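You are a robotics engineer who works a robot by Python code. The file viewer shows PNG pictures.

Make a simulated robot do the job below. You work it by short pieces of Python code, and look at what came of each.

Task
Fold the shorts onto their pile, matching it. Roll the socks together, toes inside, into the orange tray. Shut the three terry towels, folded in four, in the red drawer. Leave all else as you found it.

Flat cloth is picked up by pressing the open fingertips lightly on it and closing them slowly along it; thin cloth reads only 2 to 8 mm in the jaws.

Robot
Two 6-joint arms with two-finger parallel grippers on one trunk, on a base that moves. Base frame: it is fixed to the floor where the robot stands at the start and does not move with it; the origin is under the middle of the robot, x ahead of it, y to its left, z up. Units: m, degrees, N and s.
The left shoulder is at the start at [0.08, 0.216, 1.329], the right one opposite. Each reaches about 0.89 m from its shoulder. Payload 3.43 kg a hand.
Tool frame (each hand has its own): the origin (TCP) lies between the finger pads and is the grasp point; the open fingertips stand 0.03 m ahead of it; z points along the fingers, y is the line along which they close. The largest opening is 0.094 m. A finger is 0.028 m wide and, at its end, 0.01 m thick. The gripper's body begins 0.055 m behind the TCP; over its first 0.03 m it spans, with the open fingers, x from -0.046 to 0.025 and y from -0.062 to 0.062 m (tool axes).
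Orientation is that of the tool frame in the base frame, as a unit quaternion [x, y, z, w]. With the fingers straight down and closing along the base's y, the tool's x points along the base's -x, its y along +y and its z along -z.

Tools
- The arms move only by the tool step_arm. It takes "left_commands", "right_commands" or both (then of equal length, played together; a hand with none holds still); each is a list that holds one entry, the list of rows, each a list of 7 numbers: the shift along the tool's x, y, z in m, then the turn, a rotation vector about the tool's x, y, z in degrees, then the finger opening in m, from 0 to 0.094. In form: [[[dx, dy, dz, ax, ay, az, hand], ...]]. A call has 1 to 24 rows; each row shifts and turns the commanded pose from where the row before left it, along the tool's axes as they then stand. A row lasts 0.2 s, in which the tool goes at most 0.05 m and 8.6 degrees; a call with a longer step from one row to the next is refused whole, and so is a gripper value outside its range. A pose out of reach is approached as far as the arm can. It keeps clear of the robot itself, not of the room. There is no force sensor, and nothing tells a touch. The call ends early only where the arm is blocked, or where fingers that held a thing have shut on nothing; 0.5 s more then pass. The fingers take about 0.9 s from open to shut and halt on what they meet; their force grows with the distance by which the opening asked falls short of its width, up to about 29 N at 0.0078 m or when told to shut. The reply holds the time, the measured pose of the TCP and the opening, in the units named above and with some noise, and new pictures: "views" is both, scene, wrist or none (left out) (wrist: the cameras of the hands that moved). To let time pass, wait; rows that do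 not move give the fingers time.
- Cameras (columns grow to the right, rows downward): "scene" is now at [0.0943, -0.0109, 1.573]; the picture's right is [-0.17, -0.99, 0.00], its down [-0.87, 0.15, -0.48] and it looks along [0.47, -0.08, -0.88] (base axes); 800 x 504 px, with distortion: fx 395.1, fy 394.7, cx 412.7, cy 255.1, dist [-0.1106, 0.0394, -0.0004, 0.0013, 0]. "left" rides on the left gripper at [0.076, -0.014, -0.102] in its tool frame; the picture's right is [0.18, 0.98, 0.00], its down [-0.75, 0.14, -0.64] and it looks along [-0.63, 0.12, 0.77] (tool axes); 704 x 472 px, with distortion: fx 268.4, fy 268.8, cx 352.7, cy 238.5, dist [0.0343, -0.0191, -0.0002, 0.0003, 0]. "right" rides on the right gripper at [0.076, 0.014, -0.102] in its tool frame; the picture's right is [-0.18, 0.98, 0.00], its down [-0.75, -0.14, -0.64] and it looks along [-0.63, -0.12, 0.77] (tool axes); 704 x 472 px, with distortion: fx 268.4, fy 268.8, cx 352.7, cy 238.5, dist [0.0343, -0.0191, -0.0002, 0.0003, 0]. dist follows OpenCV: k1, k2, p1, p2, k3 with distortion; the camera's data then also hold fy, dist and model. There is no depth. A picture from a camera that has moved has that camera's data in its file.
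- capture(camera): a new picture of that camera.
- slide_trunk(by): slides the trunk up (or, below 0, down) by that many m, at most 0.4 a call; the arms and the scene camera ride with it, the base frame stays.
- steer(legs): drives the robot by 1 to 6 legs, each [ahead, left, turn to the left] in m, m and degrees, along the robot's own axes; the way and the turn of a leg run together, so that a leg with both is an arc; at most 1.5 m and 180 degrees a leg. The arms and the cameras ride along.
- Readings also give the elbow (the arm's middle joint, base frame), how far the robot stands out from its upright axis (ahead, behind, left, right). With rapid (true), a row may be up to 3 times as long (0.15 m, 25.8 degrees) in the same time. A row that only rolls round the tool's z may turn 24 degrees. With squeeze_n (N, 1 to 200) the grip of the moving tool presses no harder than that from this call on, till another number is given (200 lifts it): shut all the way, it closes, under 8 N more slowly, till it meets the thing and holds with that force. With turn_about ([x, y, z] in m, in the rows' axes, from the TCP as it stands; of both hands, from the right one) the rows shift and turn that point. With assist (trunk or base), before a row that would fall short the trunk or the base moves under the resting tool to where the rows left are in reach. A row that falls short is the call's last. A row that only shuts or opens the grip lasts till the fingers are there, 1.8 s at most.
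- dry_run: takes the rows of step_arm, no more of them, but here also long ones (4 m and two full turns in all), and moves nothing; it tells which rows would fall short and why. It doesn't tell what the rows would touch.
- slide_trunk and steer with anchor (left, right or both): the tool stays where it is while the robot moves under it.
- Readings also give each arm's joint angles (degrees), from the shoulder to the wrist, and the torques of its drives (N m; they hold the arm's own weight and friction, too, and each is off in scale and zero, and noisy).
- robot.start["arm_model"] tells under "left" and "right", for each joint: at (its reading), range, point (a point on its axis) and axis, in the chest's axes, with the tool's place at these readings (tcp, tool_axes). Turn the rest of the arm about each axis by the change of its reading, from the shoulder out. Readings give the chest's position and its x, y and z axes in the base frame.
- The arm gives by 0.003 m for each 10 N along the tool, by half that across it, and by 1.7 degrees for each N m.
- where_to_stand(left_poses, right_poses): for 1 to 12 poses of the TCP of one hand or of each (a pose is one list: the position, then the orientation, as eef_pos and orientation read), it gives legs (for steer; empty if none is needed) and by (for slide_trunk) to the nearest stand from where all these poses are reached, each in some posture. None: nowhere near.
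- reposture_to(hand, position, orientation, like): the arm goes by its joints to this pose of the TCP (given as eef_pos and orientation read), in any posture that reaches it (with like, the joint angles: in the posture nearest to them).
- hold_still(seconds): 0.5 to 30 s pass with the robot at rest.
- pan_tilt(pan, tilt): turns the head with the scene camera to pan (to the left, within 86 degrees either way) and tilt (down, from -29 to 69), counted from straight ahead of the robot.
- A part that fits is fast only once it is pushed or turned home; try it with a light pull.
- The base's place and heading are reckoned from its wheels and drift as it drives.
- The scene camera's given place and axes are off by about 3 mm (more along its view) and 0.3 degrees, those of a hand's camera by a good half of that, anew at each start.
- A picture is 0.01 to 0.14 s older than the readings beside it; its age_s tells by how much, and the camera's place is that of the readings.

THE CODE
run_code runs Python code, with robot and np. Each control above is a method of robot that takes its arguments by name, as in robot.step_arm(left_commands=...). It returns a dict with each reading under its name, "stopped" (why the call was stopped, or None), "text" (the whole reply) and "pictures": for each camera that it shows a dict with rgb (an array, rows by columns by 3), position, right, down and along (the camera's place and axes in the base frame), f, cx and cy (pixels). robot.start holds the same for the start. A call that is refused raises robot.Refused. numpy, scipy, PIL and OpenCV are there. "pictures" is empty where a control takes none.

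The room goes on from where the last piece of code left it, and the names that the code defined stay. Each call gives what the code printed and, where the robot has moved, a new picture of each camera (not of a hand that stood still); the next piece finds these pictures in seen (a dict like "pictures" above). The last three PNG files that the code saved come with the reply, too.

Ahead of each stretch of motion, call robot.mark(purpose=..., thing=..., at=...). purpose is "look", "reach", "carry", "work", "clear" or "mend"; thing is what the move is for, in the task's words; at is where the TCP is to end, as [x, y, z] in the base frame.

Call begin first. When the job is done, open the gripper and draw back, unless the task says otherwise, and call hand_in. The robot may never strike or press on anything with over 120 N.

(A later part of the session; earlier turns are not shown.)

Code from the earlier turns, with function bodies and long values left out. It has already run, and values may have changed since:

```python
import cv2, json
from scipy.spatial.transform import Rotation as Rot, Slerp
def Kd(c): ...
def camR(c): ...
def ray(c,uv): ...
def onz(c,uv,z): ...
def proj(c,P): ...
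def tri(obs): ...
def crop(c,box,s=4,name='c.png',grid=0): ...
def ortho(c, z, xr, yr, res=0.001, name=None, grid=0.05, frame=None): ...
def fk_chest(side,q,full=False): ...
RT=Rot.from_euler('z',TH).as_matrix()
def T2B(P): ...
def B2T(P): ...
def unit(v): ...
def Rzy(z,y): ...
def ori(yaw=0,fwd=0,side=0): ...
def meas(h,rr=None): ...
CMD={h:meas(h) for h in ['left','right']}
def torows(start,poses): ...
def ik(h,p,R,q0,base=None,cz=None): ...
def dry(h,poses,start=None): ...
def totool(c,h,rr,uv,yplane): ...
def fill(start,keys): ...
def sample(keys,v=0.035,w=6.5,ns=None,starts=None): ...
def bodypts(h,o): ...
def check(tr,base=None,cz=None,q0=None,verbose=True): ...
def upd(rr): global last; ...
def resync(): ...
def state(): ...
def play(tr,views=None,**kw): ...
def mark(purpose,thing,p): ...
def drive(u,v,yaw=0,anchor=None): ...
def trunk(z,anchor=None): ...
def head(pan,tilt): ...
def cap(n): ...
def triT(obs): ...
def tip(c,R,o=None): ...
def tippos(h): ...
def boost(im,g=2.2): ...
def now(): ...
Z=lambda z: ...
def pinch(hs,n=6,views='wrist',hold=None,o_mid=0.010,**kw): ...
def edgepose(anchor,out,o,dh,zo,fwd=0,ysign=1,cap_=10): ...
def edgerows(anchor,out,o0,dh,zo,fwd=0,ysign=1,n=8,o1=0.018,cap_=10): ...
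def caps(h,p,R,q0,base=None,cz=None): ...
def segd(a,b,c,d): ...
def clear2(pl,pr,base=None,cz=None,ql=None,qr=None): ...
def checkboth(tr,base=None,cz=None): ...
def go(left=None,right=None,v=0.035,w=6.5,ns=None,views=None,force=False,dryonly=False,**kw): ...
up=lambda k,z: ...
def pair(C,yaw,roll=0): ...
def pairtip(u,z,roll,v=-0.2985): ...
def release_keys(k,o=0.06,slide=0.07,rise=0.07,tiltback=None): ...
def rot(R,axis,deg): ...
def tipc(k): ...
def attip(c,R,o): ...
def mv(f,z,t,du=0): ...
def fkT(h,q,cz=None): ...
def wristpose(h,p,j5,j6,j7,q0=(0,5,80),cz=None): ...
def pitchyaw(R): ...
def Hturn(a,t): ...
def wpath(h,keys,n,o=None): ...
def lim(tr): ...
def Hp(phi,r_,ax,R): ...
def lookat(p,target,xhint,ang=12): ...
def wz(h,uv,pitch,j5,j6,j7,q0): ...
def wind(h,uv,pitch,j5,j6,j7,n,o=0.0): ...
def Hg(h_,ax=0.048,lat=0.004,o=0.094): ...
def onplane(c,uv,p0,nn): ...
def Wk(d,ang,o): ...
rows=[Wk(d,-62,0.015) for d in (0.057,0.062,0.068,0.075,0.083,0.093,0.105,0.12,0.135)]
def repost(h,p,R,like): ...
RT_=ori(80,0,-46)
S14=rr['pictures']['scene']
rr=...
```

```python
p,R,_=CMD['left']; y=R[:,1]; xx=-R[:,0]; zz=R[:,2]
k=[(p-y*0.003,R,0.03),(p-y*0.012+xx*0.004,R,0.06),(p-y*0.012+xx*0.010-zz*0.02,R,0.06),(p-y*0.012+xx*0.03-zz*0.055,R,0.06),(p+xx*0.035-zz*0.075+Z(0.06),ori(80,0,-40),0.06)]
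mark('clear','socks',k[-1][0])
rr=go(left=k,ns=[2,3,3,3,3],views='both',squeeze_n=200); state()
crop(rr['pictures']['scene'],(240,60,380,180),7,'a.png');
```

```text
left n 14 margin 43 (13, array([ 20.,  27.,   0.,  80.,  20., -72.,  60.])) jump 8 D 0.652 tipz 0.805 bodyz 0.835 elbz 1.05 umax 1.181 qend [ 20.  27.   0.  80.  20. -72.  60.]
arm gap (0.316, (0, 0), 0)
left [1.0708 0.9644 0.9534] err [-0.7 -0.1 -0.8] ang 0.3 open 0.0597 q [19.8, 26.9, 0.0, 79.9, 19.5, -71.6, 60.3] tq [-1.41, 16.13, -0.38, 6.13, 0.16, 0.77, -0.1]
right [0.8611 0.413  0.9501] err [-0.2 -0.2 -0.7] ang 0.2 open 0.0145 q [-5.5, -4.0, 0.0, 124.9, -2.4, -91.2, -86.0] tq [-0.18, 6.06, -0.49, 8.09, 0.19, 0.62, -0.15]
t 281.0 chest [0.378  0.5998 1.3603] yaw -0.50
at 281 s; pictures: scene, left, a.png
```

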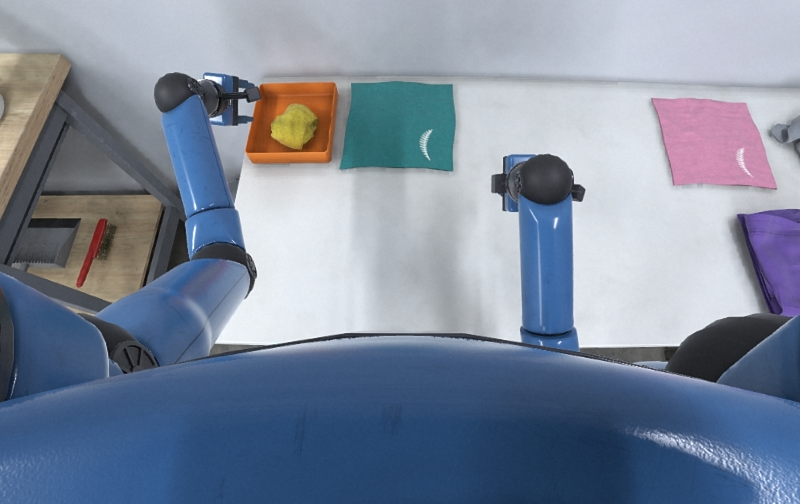

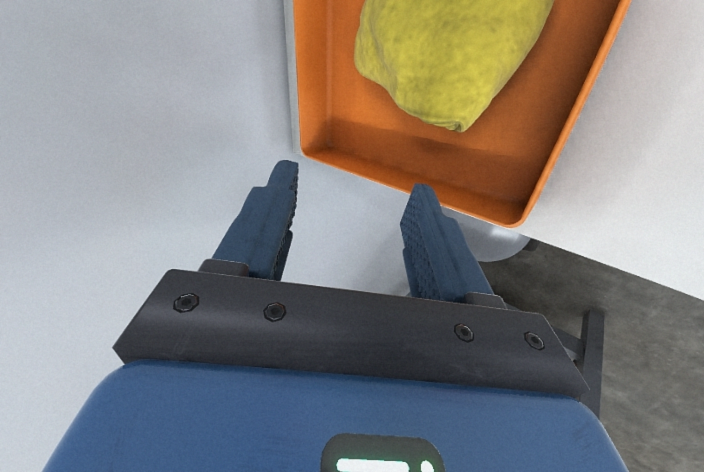

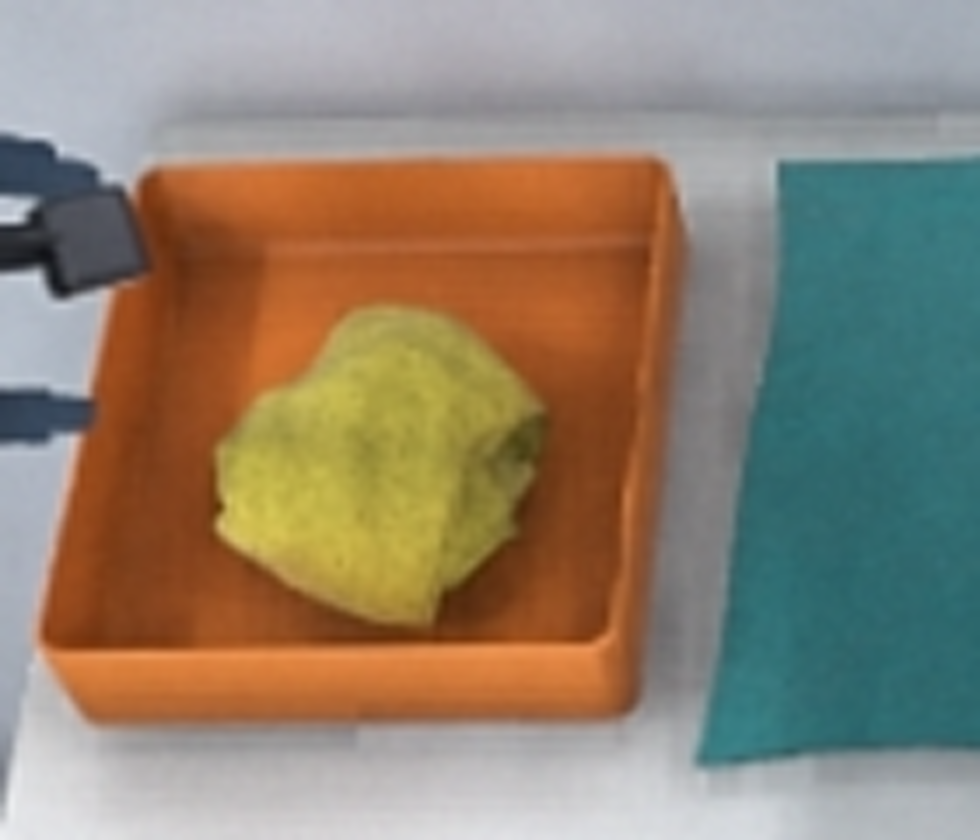

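```python
now()
S15=cap('scene')
def corners(c,z,lo,hi,box,minarea=300):
    """4 corners (table frame) of a flat cloth found by hue range"""
    res=0.001; im=ortho(c,z,box[0],box[1],res,None,grid=0,frame=T2B); hsv=cv2.cvtColor(im,cv2.COLOR_RGB2HSV)
    m=cv2.inRange(hsv,np.array(lo),np.array(hi)); m=cv2.morphologyEx(m,cv2.MORPH_OPEN,np.ones((3,3),np.uint8))
    cs,_=cv2.findContours(m,cv2.RETR_EXTERNAL,cv2.CHAIN_APPROX_NONE); cc=max(cs,key=cv2.contourArea)[:,0,:].astype(float)
    P=np.c_[box[0][1]-cc[:,1]*res,box[1][1]-cc[:,0]*res]
    return {k:P[np.argmax(P@np.array(d))] for k,d in dict(NL=(-1,1),NR=(-1,-1),FL=(1,1),FR=(1,-1)).items()},P
TEAL=((80,70,50),(105,255,255)); PINK=((150,45,120),(175,255,255))
cn,P=corners(S15,0.805,*TEAL,((0.6,1.32),(0.3,0.9))); print(cn)
def nearu(P,v): 
    s=P[np.abs(P[:,1]-v)<0.014]; return s[:,0].min()
vL=cn['NL'][1]-0.024; vR=cn['NR'][1]+0.024
AL=(nearu(P,vL)+0.034,vL); AR=(nearu(P,vR)+0.034,vR); print(AL,AR)
gl=edgepose(AL,(-1,0),0.046,0.003,0.797,0); gr=edgepose(AR,(-1,0),0.046,0.003,0.797,0)
mark('reach','teal towel',gl[0])
rr=go(left=[((1.02,0.83,0.95),ori(86,0,-20),0.05),up(gl,0.05)],right=[((0.95,0.49,0.93),ori(90,0,-16),0.04),up(gr,0.05)],v=0.035,views='both'); state()
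crop(rr['pictures']['left'],(120,130,480,330),3,'a.png');
```

```text
05 09:37
{'NL': array([0.992, 0.771]), 'NR': array([0.984, 0.506]), 'FL': array([1.261, 0.76 ]), 'FR': array([1.255, 0.494])}
(np.float64(1.0250000000000001), np.float64(0.747)) (np.float64(1.0190000000000001), np.float64(0.53))
left n 8 margin 17 (5, array([ -2.,  27.,   0.,  84.,   0., -98.,  90.])) jump 8 D 0.601 tipz 0.846 bodyz 0.929 elbz 1.04 umax 1.108 qend [ -7.  30.   0.  70.  -0. -96.  97.]
right n 8 margin 15 (4, array([ -14.,   20.,    0.,   94.,   -3., -100.,  -77.])) jump 10 D 0.610 tipz 0.846 bodyz 0.929 elbz 1.00 umax 1.052 qend [-16.  32.   0.  66.  -1. -95. -75.]
arm gap (0.067, (5, 4), 7)
left [1.0004 0.7465 0.8781] err [ 0.3 -0.5 -0.3] ang 0.2 open 0.0457 q [-7.2, 29.9, 0.0, 69.9, -0.4, -96.0, 97.2] tq [-1.23, 15.92, -0.08, 5.77, -0.35, 0.04, -0.1]
right [0.9932 0.5297 0.877 ] err [-0.9 -0.3 -1.4] ang 0.4 open 0.0447 q [-15.7, 32.0, 0.0, 66.3, -0.7, -94.8, -74.4] tq [-0.42, 17.16, 0.06, 8.74, 0.28, 0.14, -0.13]
t 283.8 chest [0.378  0.5999 1.3603] yaw -0.50
at 284 s; pictures: scene, right, left, a.png
```

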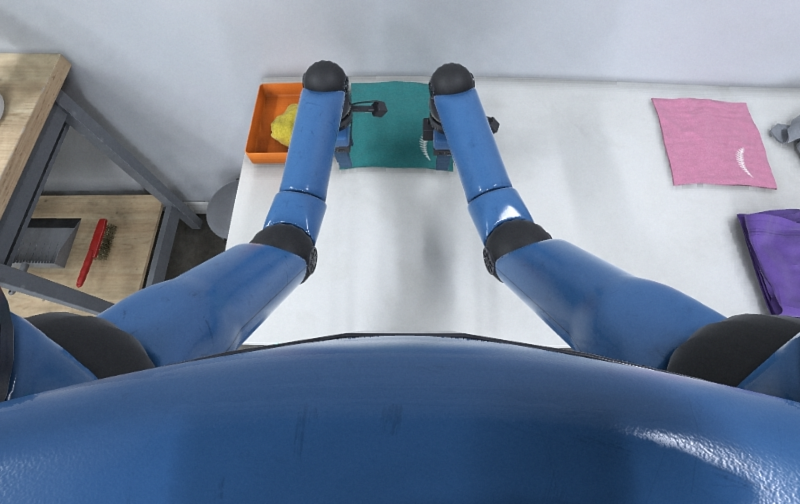

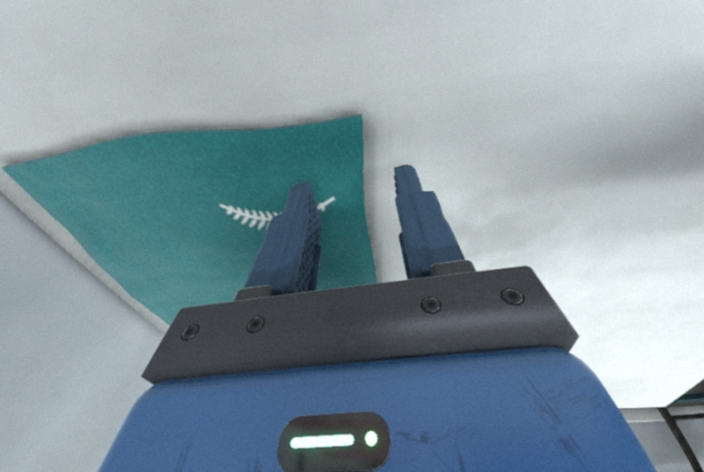

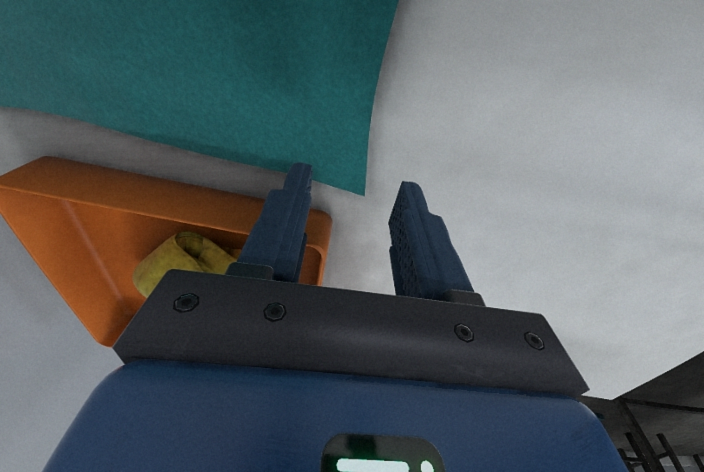

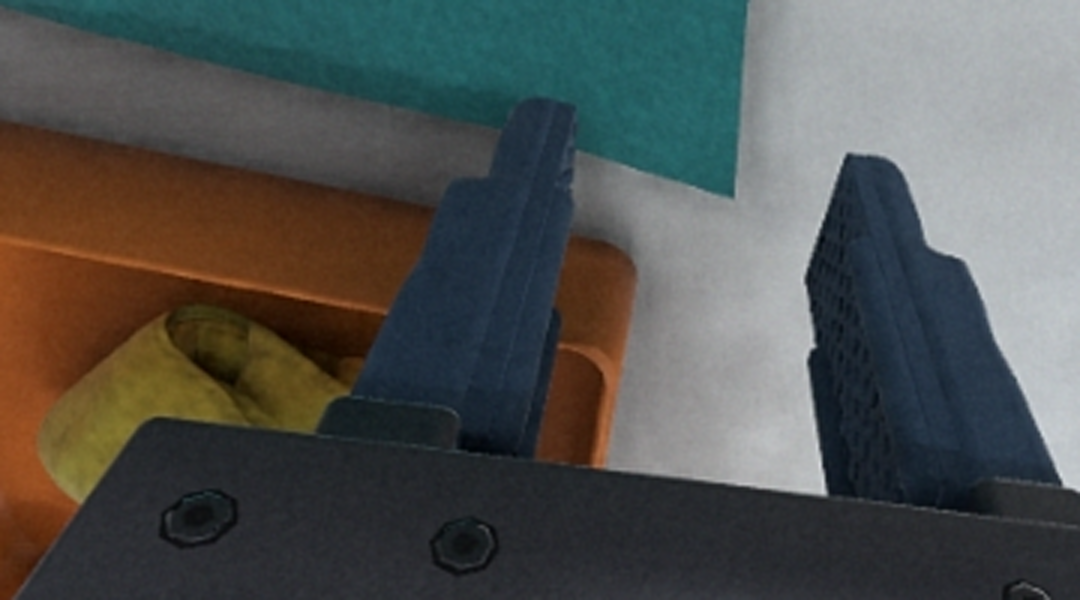

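```python
print(B2T(onz(seen['left'],[(364.5,195)],0.805)),B2T(onz(seen['right'],[(361,115)],0.805)))
go(left=[gl],right=[gr],v=0.013); state()
mark('work','teal towel',gl[0])
rr=play({'left':edgerows(AL,(-1,0),0.046,0.003,0.797,0,n=5,o1=0.012),'right':edgerows(AR,(-1,0),0.046,0.003,0.797,0,n=5,o1=0.012)},views='wrist'); state()
```

```text
[0.9915 0.7709 0.805 ] [0.9865 0.5007 0.805 ]
left n 4 margin 21 (0, array([ -7.,  30.,   0.,  68.,  -0., -94.,  97.])) jump 3 D 0.625 tipz 0.796 bodyz 0.879 elbz 1.06 umax 1.058 qend [ -7.  30.   0.  60.  -0. -87.  97.]
right n 4 margin 22 (0, array([-16.,  32.,   0.,  64.,  -1., -93., -75.])) jump 3 D 0.635 tipz 0.796 bodyz 0.879 elbz 1.07 umax 1.052 qend [-16.  33.   0.  56.  -1. -85. -74.]
arm gap (0.067, (5, 4), 0)
left [1.0005 0.7466 0.8316] err [ 0.4 -0.4  3.2] ang 0.5 open 0.0452 q [-7.2, 30.4, 0.0, 60.6, -0.5, -86.8, 97.3] tq [-1.82, 11.84, -0.13, 3.3, -0.11, -0.49, -0.08]
right [0.9934 0.53   0.8321] err [-0.7 -0.   3.7] ang 0.4 open 0.0447 q [-15.7, 32.8, 0.0, 56.5, -0.8, -85.7, -74.3] tq [-0.88, 12.78, 0.14, 4.64, 0.4, -0.05, -0.09]
t 285.0 chest [0.3751 0.5998 1.3607] yaw -0.50
left [1.014  0.7457 0.8312] err [ 0.1 -1.3  3.4] ang 0.3 open 0.0045 q [-7.3, 28.8, 0.0, 62.7, -1.2, -81.4, 97.7] tq [-0.39, 13.54, -0.21, 3.77, -0.7, 0.14, 0.0]
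right [1.007  0.5308 0.832 ] err [-0.9  0.8  4.2] ang 0.5 open 0.0045 q [-16.0, 31.0, 0.0, 59.2, -2.4, -80.4, -73.9] tq [0.4, 11.8, -0.23, 5.0, -0.03, 0.22, -0.09]
t 287.5 chest [0.3751 0.5997 1.3604] yaw -0.50
at 288 s; pictures: scene, right, left
```

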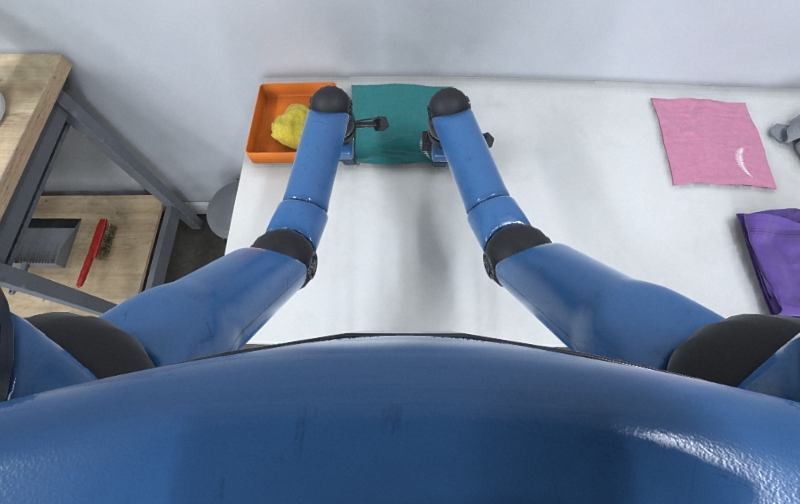

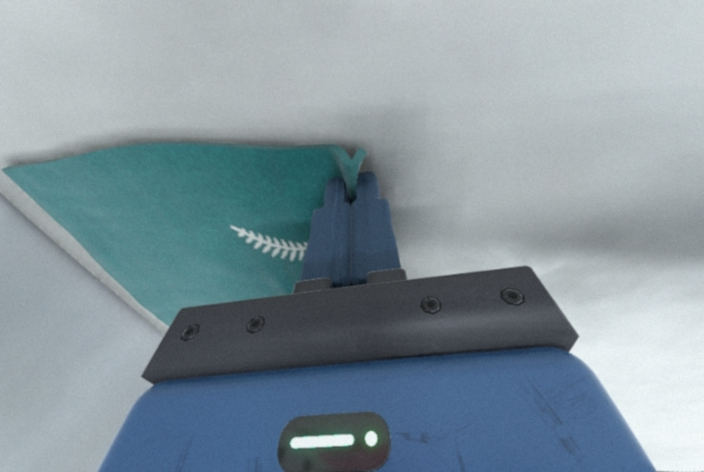

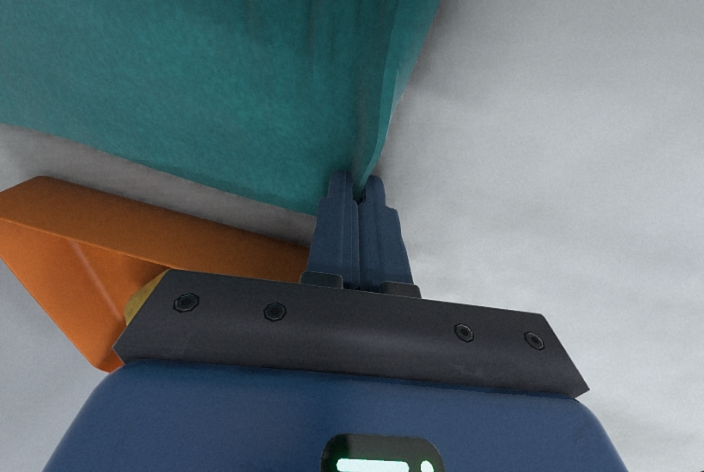

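```python
def two(u,z,side,vL,vR,o=0.0,du=(0,0)):
    R=ori(90,0,side); return attip((u+du[0],vL,z),R,o),attip((u+du[1],vR,z),R,o)
vL,vR=0.745,0.531
ks=[two(0.99,0.835,-12,vL,vR),two(0.85,0.85,-18,vL,vR),two(0.715,0.85,-20,vL,vR)]
mark('work','teal towel',ks[-1][0][0])
rr=go(left=[k[0] for k in ks],right=[k[1] for k in ks],v=0.032,views='both'); state()
S15=rr['pictures']['scene']; cn,P=corners(S15,0.805,*TEAL,((0.6,1.32),(0.3,0.9))); print(cn)
crop(S15,(240,60,380,180),7,'a.png');
```

```text
left n 11 margin 15 (10, array([-21., -26.,   0., 132.,  -7., -87., 111.])) jump 11 D 0.590 tipz 0.824 bodyz 0.897 elbz 1.00 umax 1.046 qend [-21. -26.   0. 132.  -7. -87. 111.]
right n 11 margin 20 (10, array([-39., -19.,   0., 127., -12., -93., -53.])) jump 10 D 0.604 tipz 0.824 bodyz 0.897 elbz 1.00 umax 1.044 qend [-39. -19.   0. 127. -12. -93. -53.]
arm gap (0.063, (5, 4), 1)
left [0.7039 0.744  0.8775] err [-0.9 -1.  -0.7] ang 0.2 open 0.0045 q [-22.0, -26.0, 0.0, 132.0, -7.5, -87.5, 111.5] tq [-1.45, -0.22, -0.34, 6.33, -0.6, 0.45, 0.0]
right [0.7035 0.5308 0.8776] err [-1.2 -0.2 -0.6] ang 0.4 open 0.0045 q [-39.7, -19.0, 0.0, 127.3, -12.4, -92.8, -52.5] tq [-0.07, 0.68, -0.32, 8.04, -0.06, 0.4, -0.16]
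t 290.8 chest [0.3775 0.5999 1.3603] yaw -0.50
{'NL': array([0.724, 0.738]), 'NR': array([0.785, 0.497]), 'FL': array([0.935, 0.766]), 'FR': array([0.938, 0.5  ])}
at 291 s; pictures: scene, right, left, a.png
```

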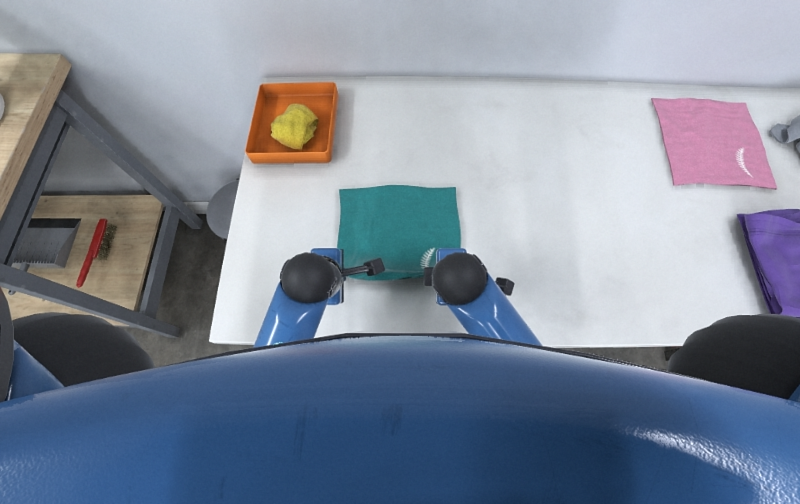

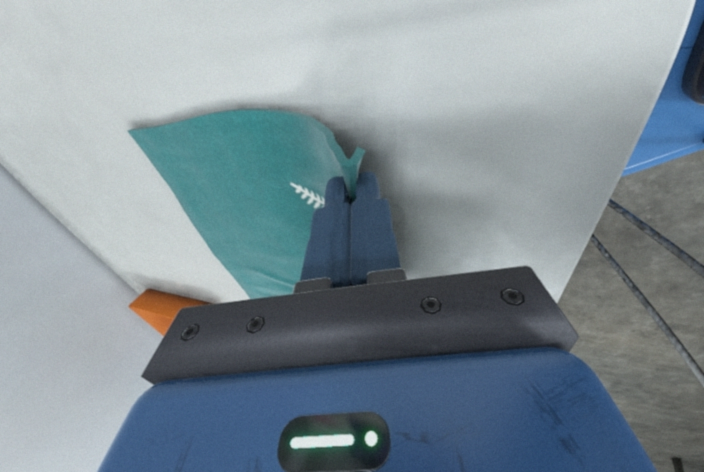

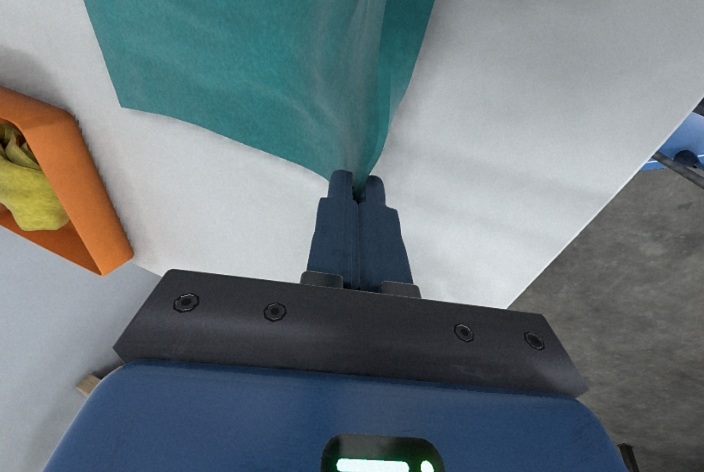

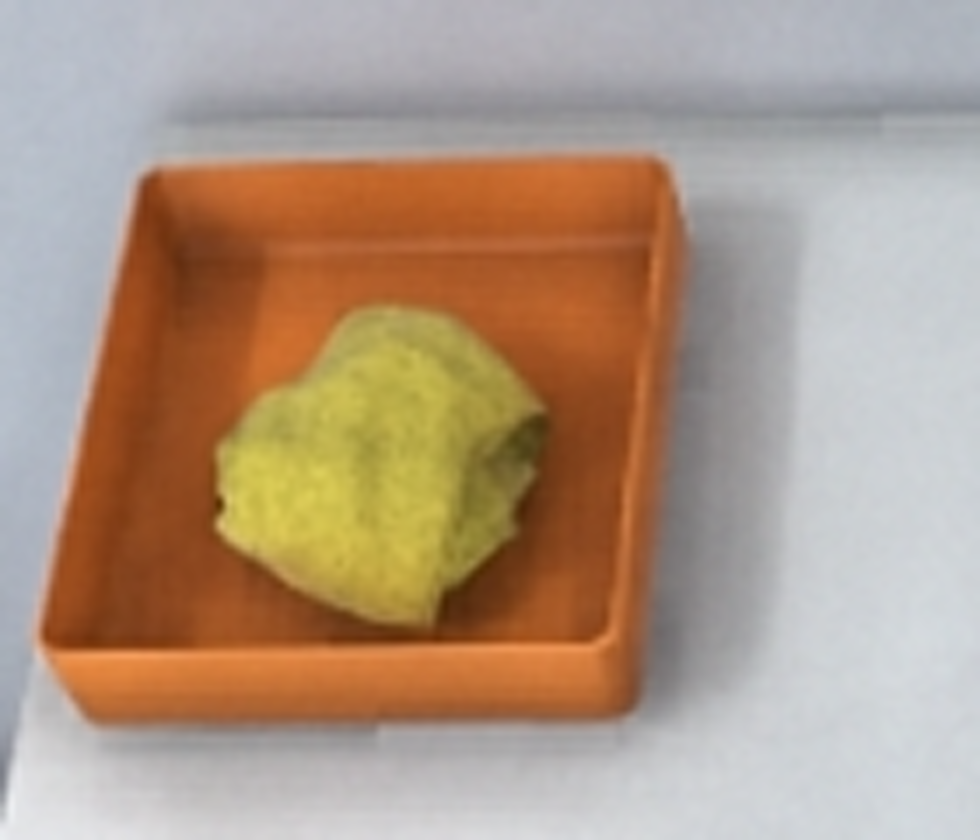

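```python
print(now()); state()
c=cap('scene'); 
from PIL import Image
Image.fromarray(c['rgb']).save('s.png')
Image.fromarray(cap('left')['rgb']).save('l.png')
Image.fromarray(cap('right')['rgb']).save('r.png')
```

```text
05 09:40
None
left [0.7039 0.744  0.8775] err [-0.9 -1.  -0.7] ang 0.2 open 0.0045 q [-22.0, -26.0, 0.0, 132.0, -7.5, -87.5, 111.5] tq [-1.45, -0.22, -0.34, 6.33, -0.6, 0.45, 0.0]
right [0.7035 0.5308 0.8776] err [-1.2 -0.2 -0.6] ang 0.4 open 0.0045 q [-39.7, -19.0, 0.0, 127.3, -12.4, -92.8, -52.5] tq [-0.07, 0.68, -0.32, 8.04, -0.06, 0.4, -0.16]
t 290.8 chest [0.3775 0.5999 1.3603] yaw -0.50
at 291 s; pictures: s.png, l.png, r.png
```

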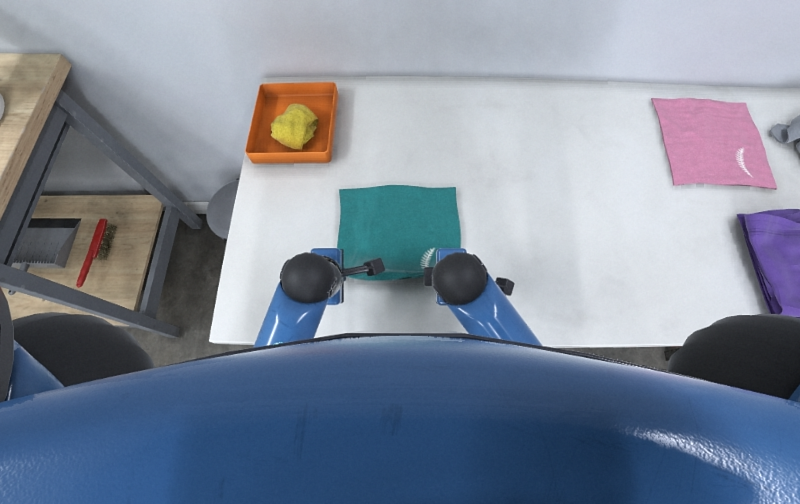

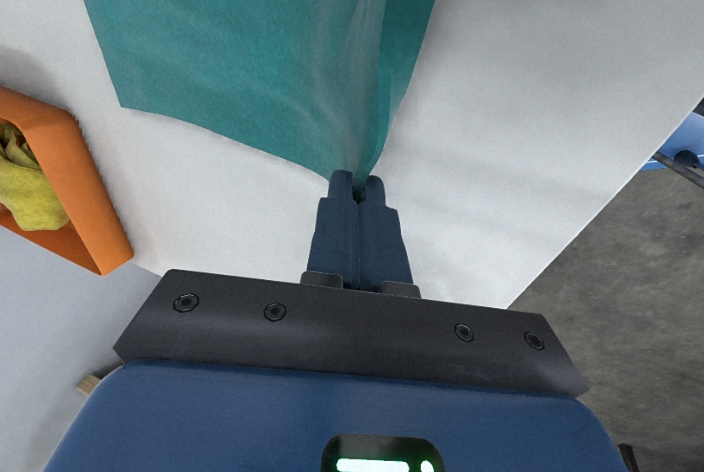

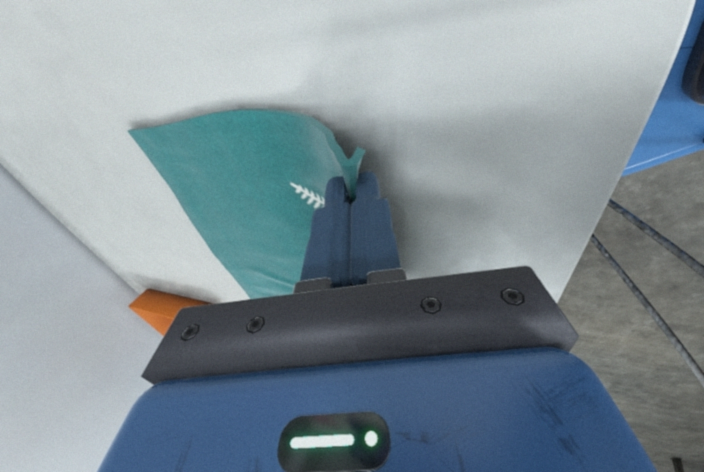

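```python
vL,vR=0.745,0.531
mark('work','teal towel',(0.90,0.64,0.845))
ks=[]
for a,side in [(55,-16),(80,-11),(105,-6),(130,-2),(152,0),(170,0)]:
    r=0.098
    u=0.803-r*np.cos(np.radians(a)); z=0.80+r*np.sin(np.radians(a))
    ks.append(two(u,z,side,vL-0.002,vR-0.002))
    print(round(u,3),round(z,3))
rr=go(left=[k[0] for k in ks],right=[k[1] for k in ks],v=0.025,views='both')
state()
```

```text
0.747 0.88
0.786 0.897
0.828 0.895
0.866 0.875
0.89 0.846
0.9 0.817
left n 10 margin 1 (5, array([ -11.,    6.,    0.,  113.,   -1., -114.,  101.])) jump 7 D 0.544 tipz 0.817 bodyz 0.902 elbz 1.00 umax 0.962 qend [  -9.   15.    0.   87.    0. -102.   99.]
right n 10 margin 1 (5, array([ -22.,    9.,    0.,  109.,   -2., -114.,  -69.])) jump 7 D 0.559 tipz 0.817 bodyz 0.902 elbz 1.00 umax 0.962 qend [ -18.   18.    0.   83.    0. -101.  -72.]
arm gap (0.063, (5, 4), 0)
left [0.8989 0.7428 0.8464] err [-0.6 -0.2 -0.6] ang 0.4 open 0.0045 q [-9.1, 14.5, 0.0, 87.9, 0.2, -102.1, 99.4] tq [-1.14, 11.34, -0.46, 4.9, -0.5, -0.08, 0.0]
right [0.8985 0.5291 0.8465] err [-1.   0.1 -0.5] ang 0.2 open 0.0045 q [-18.4, 17.8, 0.0, 83.3, 0.1, -101.1, -71.7] tq [-0.15, 11.87, 0.25, 7.4, 0.06, -0.02, -0.02]
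t 293.2 chest [0.3779 0.6    1.3605] yaw -0.50
at 293 s; pictures: scene, right, left
```

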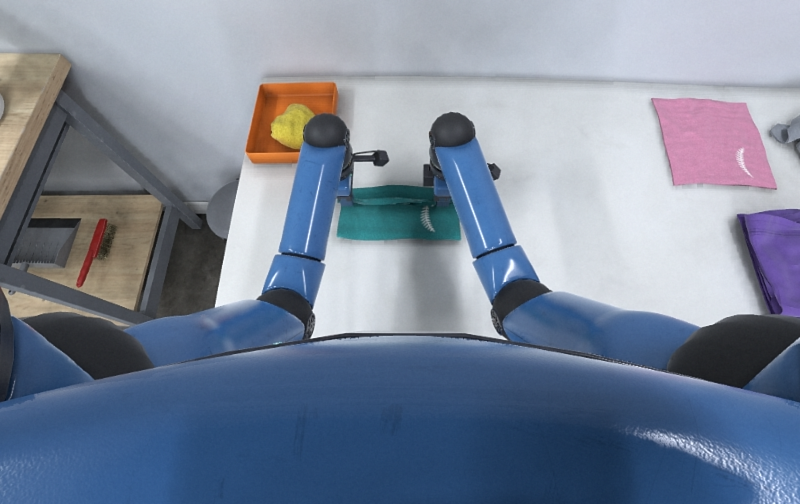

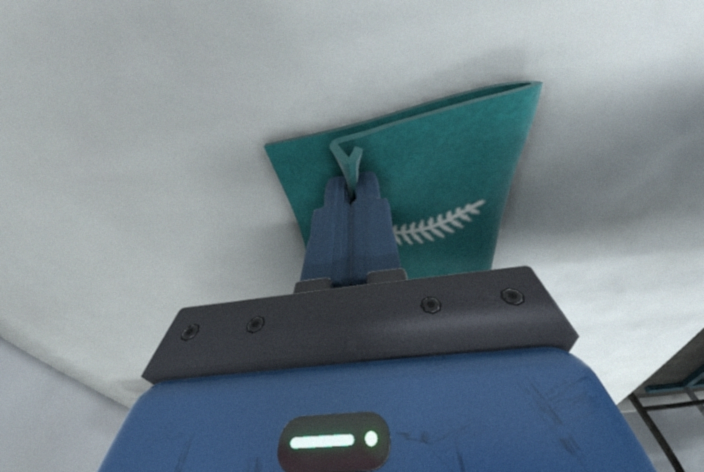

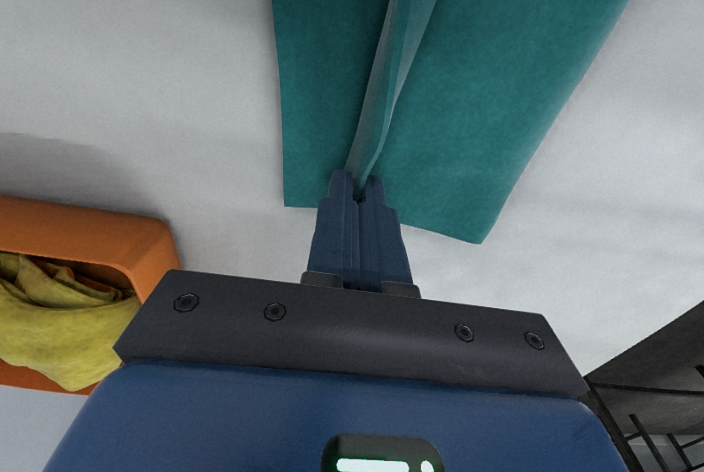

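```python
ortho(seen['scene'],0.803,(0.70,1.02),(0.42,0.85),0.0006,'o.png',0.05,frame=T2B)
crop(seen['right'],(240,60,560,280),3,'c.png',0)
for n,px in [('FR',(265,146)),('foldR',(541,83))]:
    print(n,B2T(onz(seen['right'],px,0.802)).round(3))
for n,px in [('FL',(285,206)),('foldL',(481,243))]:
    print(n,B2T(onz(seen['left'],px,0.802)).round(3))
```

```text
FR [0.941 0.499 0.802]
foldR [0.801 0.495 0.802]
FL [0.938 0.768 0.802]
foldL [0.8   0.773 0.802]
at 293 s; pictures: o.png, c.png
```

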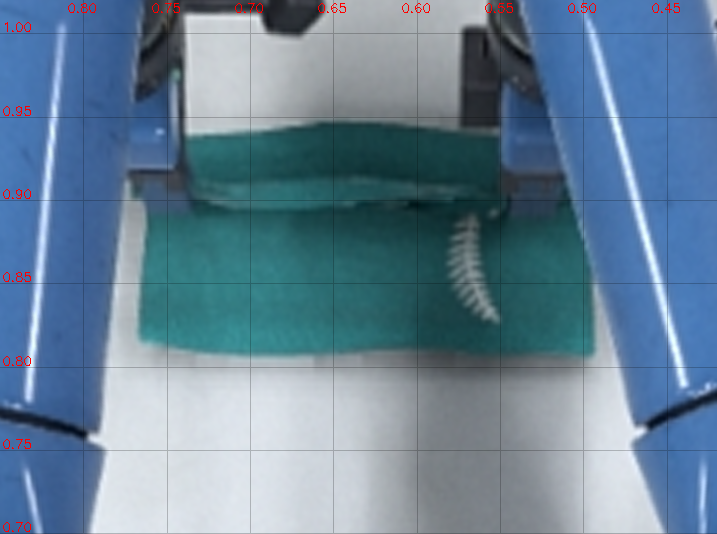

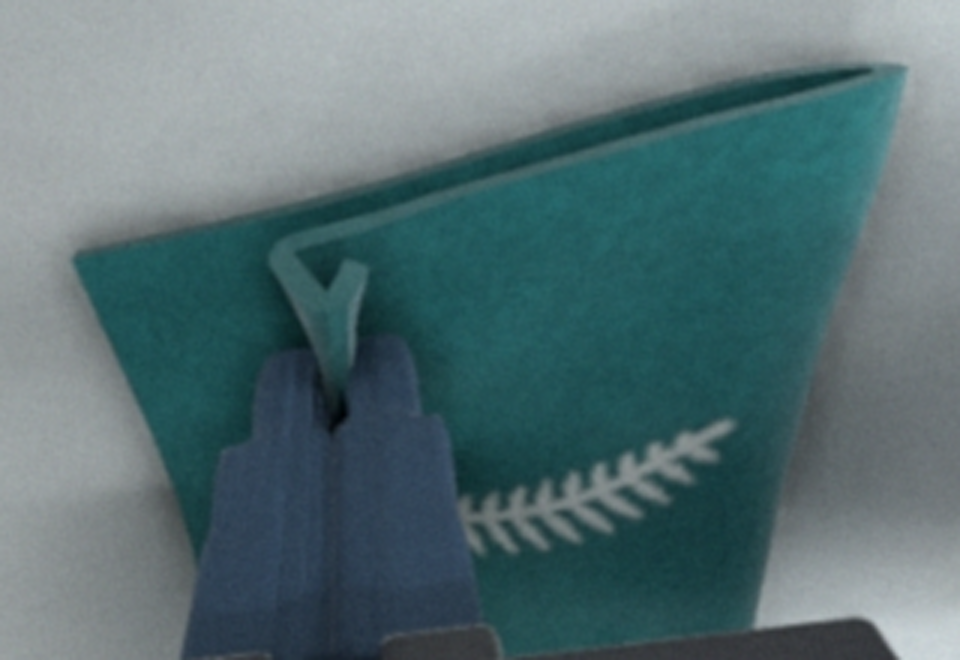

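```python
vL,vR=0.743,0.529
mark('work','teal towel',(0.93,0.64,0.84))
k1=two(0.908,0.811,0,vL,vR)
k2=two(0.908+0.008,0.811,0,vL,vR,o=0.02)
k3=two(0.908+0.025,0.811,0,vL,vR,o=0.055)
rr=go(left=[k1[0],k2[0],k3[0]],right=[k1[1],k2[1],k3[1]],ns=[1,2,3],views='both')
state()
```

```text
left n 6 margin 14 (0, array([  -9.,   16.,    0.,   85.,   -0., -101.,   99.])) jump 3 D 0.574 tipz 0.811 bodyz 0.896 elbz 1.02 umax 0.995 qend [ -8.  20.   0.  79.  -0. -99.  99.]
right n 6 margin 16 (0, array([-18.,  19.,   0.,  80.,   0., -99., -72.])) jump 3 D 0.589 tipz 0.811 bodyz 0.896 elbz 1.03 umax 0.995 qend [-17.  23.   0.  74.   0. -97. -73.]
arm gap (0.063, (5, 4), 0)
left [0.9322 0.7426 0.8402] err [-0.8 -0.4 -0.8] ang 0.3 open 0.055 q [-8.4, 20.2, 0.0, 78.7, 0.2, -99.0, 98.8] tq [-1.29, 13.22, -0.14, 6.02, -0.31, 0.06, -0.06]
right [0.9321 0.5288 0.8397] err [-0.9 -0.2 -1.3] ang 0.3 open 0.0545 q [-17.1, 23.3, 0.0, 73.9, 0.2, -97.3, -73.0] tq [-0.07, 13.6, -0.1, 7.64, 0.16, 0.17, -0.12]
t 294.9 chest [0.3781 0.5999 1.3603] yaw -0.50
at 295 s; pictures: scene, right, left
```

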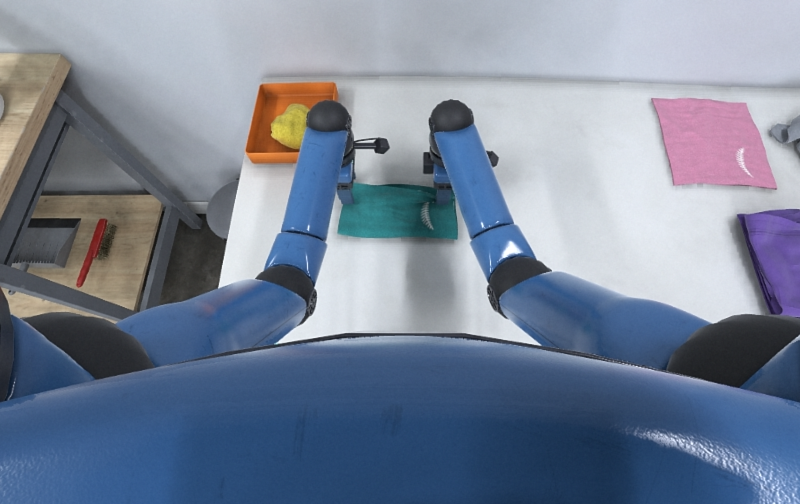

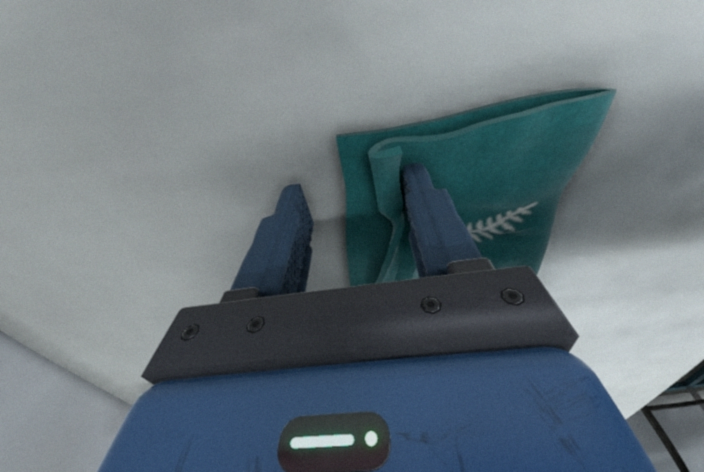

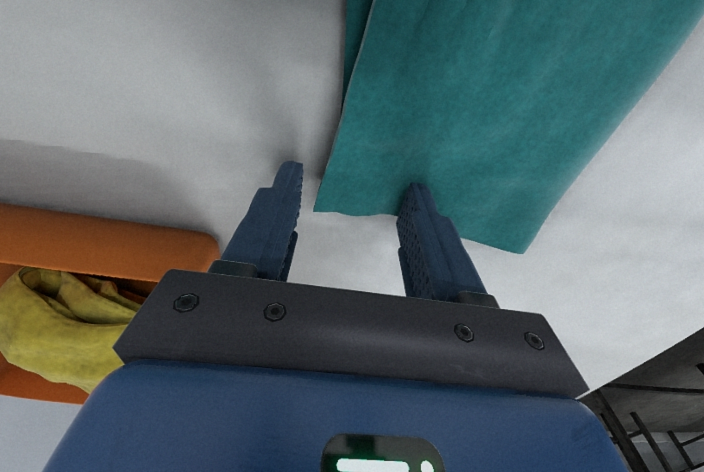

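```python
mark('work','teal towel',(0.875,0.78,0.90))
R0=ori(0,0,0)
kl=[up(CMD['left'],0.004),up(CMD['left'],0.03),attip((0.90,0.77,0.865),ori(55,0,0),0.06),attip((0.875,0.785,0.87),R0,0.06)]
kr=[two(0.933+0.022,0.813,0,0,0.527,o=0.055)[1],two(0.933+0.042,0.818,0,0,0.527,o=0.055)[1],attip((0.955,0.47,0.87),ori(65,0,0),0.055),attip((0.88,0.35,0.90),ori(30,10,0),0.055)]
rr=go(left=kl,right=kr,ns=[2,2,3,4],views='both',dryonly=True)
```

```text
left n 19 margin 2 (18, array([  -4.,   12.,    0.,  101.,   -0., -113.,    4.])) jump 8 D 0.574 tipz 0.811 bodyz 0.896 elbz 1.01 umax 0.997 qend [  -4.   12.    0.  101.   -0. -113.    4.]
right n 19 margin 4 (17, array([   4.,   12.,    0.,  106.,    6., -111.,  -37.])) jump 4 D 0.619 tipz 0.811 bodyz 0.896 elbz 1.01 umax 1.040 qend [   8.    9.    0.  110.    7. -111.  -35.]
arm gap (0.063, (5, 4), 0)
at 295 s; pictures: none, as the robot has not moved
```

```python
rr=go(left=kl,right=kr,ns=[2,2,3,4],views='both')
state()
c=cap('scene')
ortho(c,0.803,(0.70,1.02),(0.42,0.85),0.0006,'o.png',0.05,frame=T2B)
ortho(cap('left'),0.804,(0.76,1.0),(0.45,0.85),0.0005,'o2.png',0.05,frame=T2B)
```

```text
left n 19 margin 2 (18, array([  -4.,   12.,    0.,  101.,   -0., -113.,    4.])) jump 8 D 0.574 tipz 0.811 bodyz 0.896 elbz 1.01 umax 0.997 qend [  -4.   12.    0.  101.   -0. -113.    4.]
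right n 19 margin 4 (17, array([   4.,   12.,    0.,  106.,    6., -111.,  -37.])) jump 4 D 0.619 tipz 0.811 bodyz 0.896 elbz 1.01 umax 1.040 qend [   8.    9.    0.  110.    7. -111.  -35.]
arm gap (0.063, (5, 4), 0)
left [0.8739 0.7847 0.8982] err [-1.1 -0.3 -1.8] ang 0.2 open 0.061 q [-4.0, 11.6, 0.0, 101.6, 0.1, -113.0, 4.4] tq [-1.13, 11.2, -0.36, 5.0, -0.28, -0.08, 0.04]
right [0.8751 0.3477 0.9279] err [-0.4  0.3 -1.6] ang 0.2 open 0.0545 q [7.8, 9.3, 0.0, 109.6, 6.6, -111.0, -35.3] tq [-0.57, 10.75, -0.05, 7.27, 0.25, 0.1, -0.12]
t 299.3 chest [0.3783 0.6    1.3603] yaw -0.50
at 299 s; pictures: scene, right, left, o.png, o2.png
```

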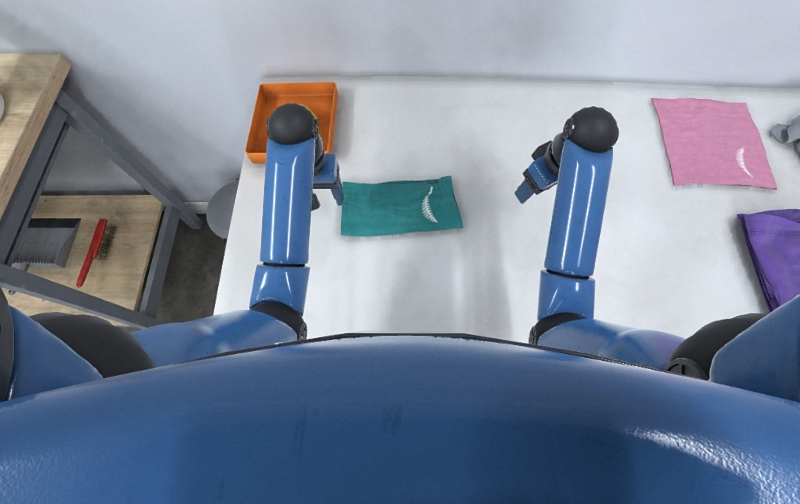

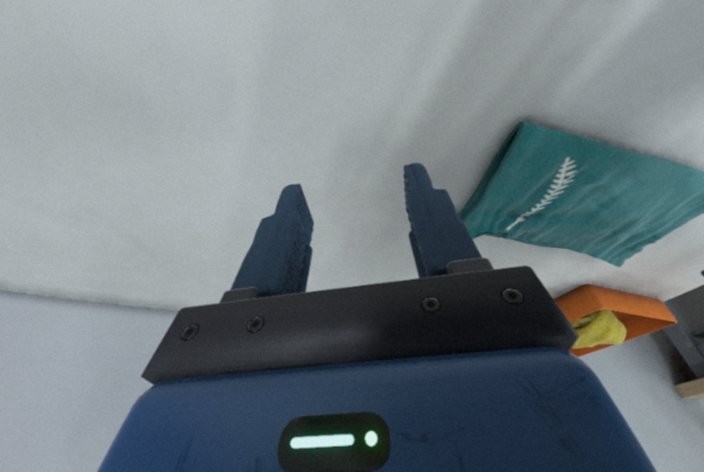

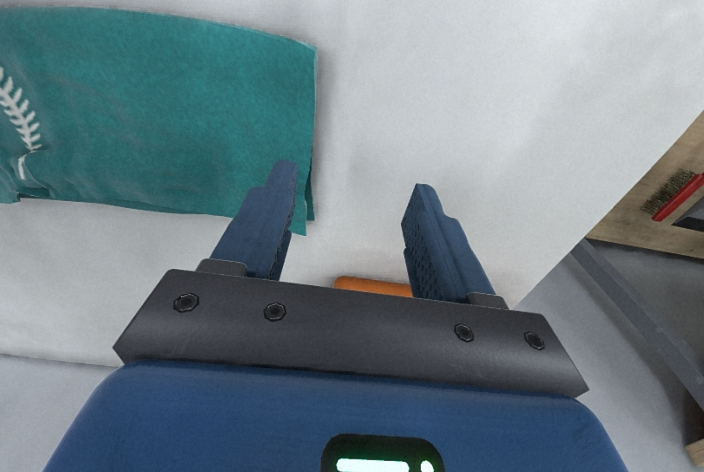

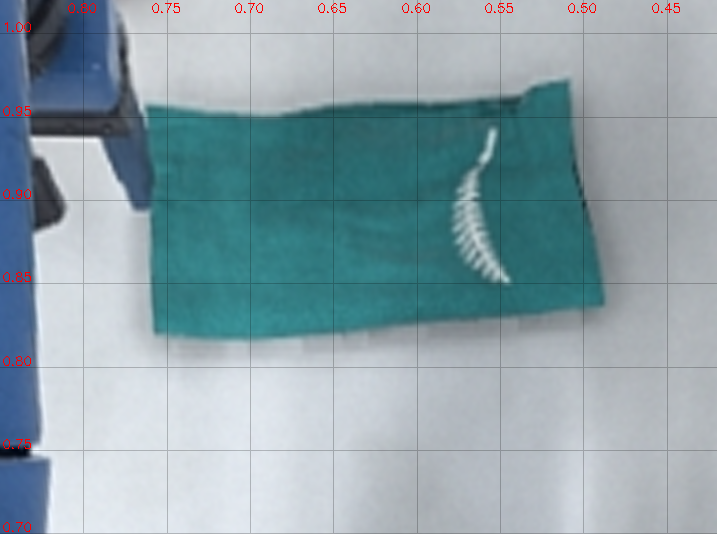

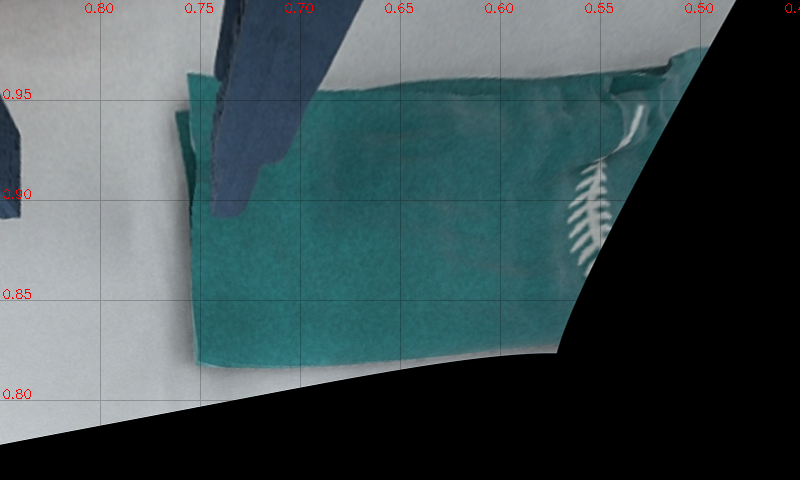

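```python
def avg(name,n=4):
    cs=[cap(name) for _ in range(n)]; c=dict(cs[0]); c['rgb']=np.mean([x['rgb'] for x in cs],0).astype(np.uint8); return c
cs=avg('scene'); cl=avg('left'); cr=avg('right')
a=crop(cs,(330,160,480,250),7,None,0); Image.fromarray(boost(np.array(a),1.5)).save('a.png')
a=crop(cl,(0,60,160,230),5,None,0); Image.fromarray(boost(np.array(a),1.5)).save('b.png')
a=crop(cr,(440,100,704,280),4,None,0); Image.fromarray(boost(np.array(a),1.5)).save('c.png')
```

```text
Traceback (most recent call last):
  File "code91", line 4, in <module>
    a=crop(cs,(330,160,480,250),7,None,0); Image.fromarray(boost(np.array(a),1.5)).save('a.png')
  File "code2", line 40, in crop
    Image.fromarray(im).save(name); return im
    ~~~~~~~~~~~~~~~~~~~~~~~~^^^^^^
ValueError: unknown file extension:
at 299 s; pictures: none, as the robot has not moved
```

```python
def zoom(c,box,s,name,g=1.0):
    im=c['rgb'][box[1]:box[3],box[0]:box[2]]; im=cv2.resize(im,None,fx=s,fy=s,interpolation=cv2.INTER_CUBIC)
    if g!=1: im=np.clip(im.astype(float)*g,0,255).astype(np.uint8)
    Image.fromarray(im).save(name)
zoom(cs,(330,160,480,250),7,'a.png',1.5); zoom(cl,(0,60,160,230),5,'b.png',1.7); zoom(cr,(440,100,704,280),4,'c.png',1.7)
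```

```text
at 299 s; pictures: a.png, b.png, c.png
```

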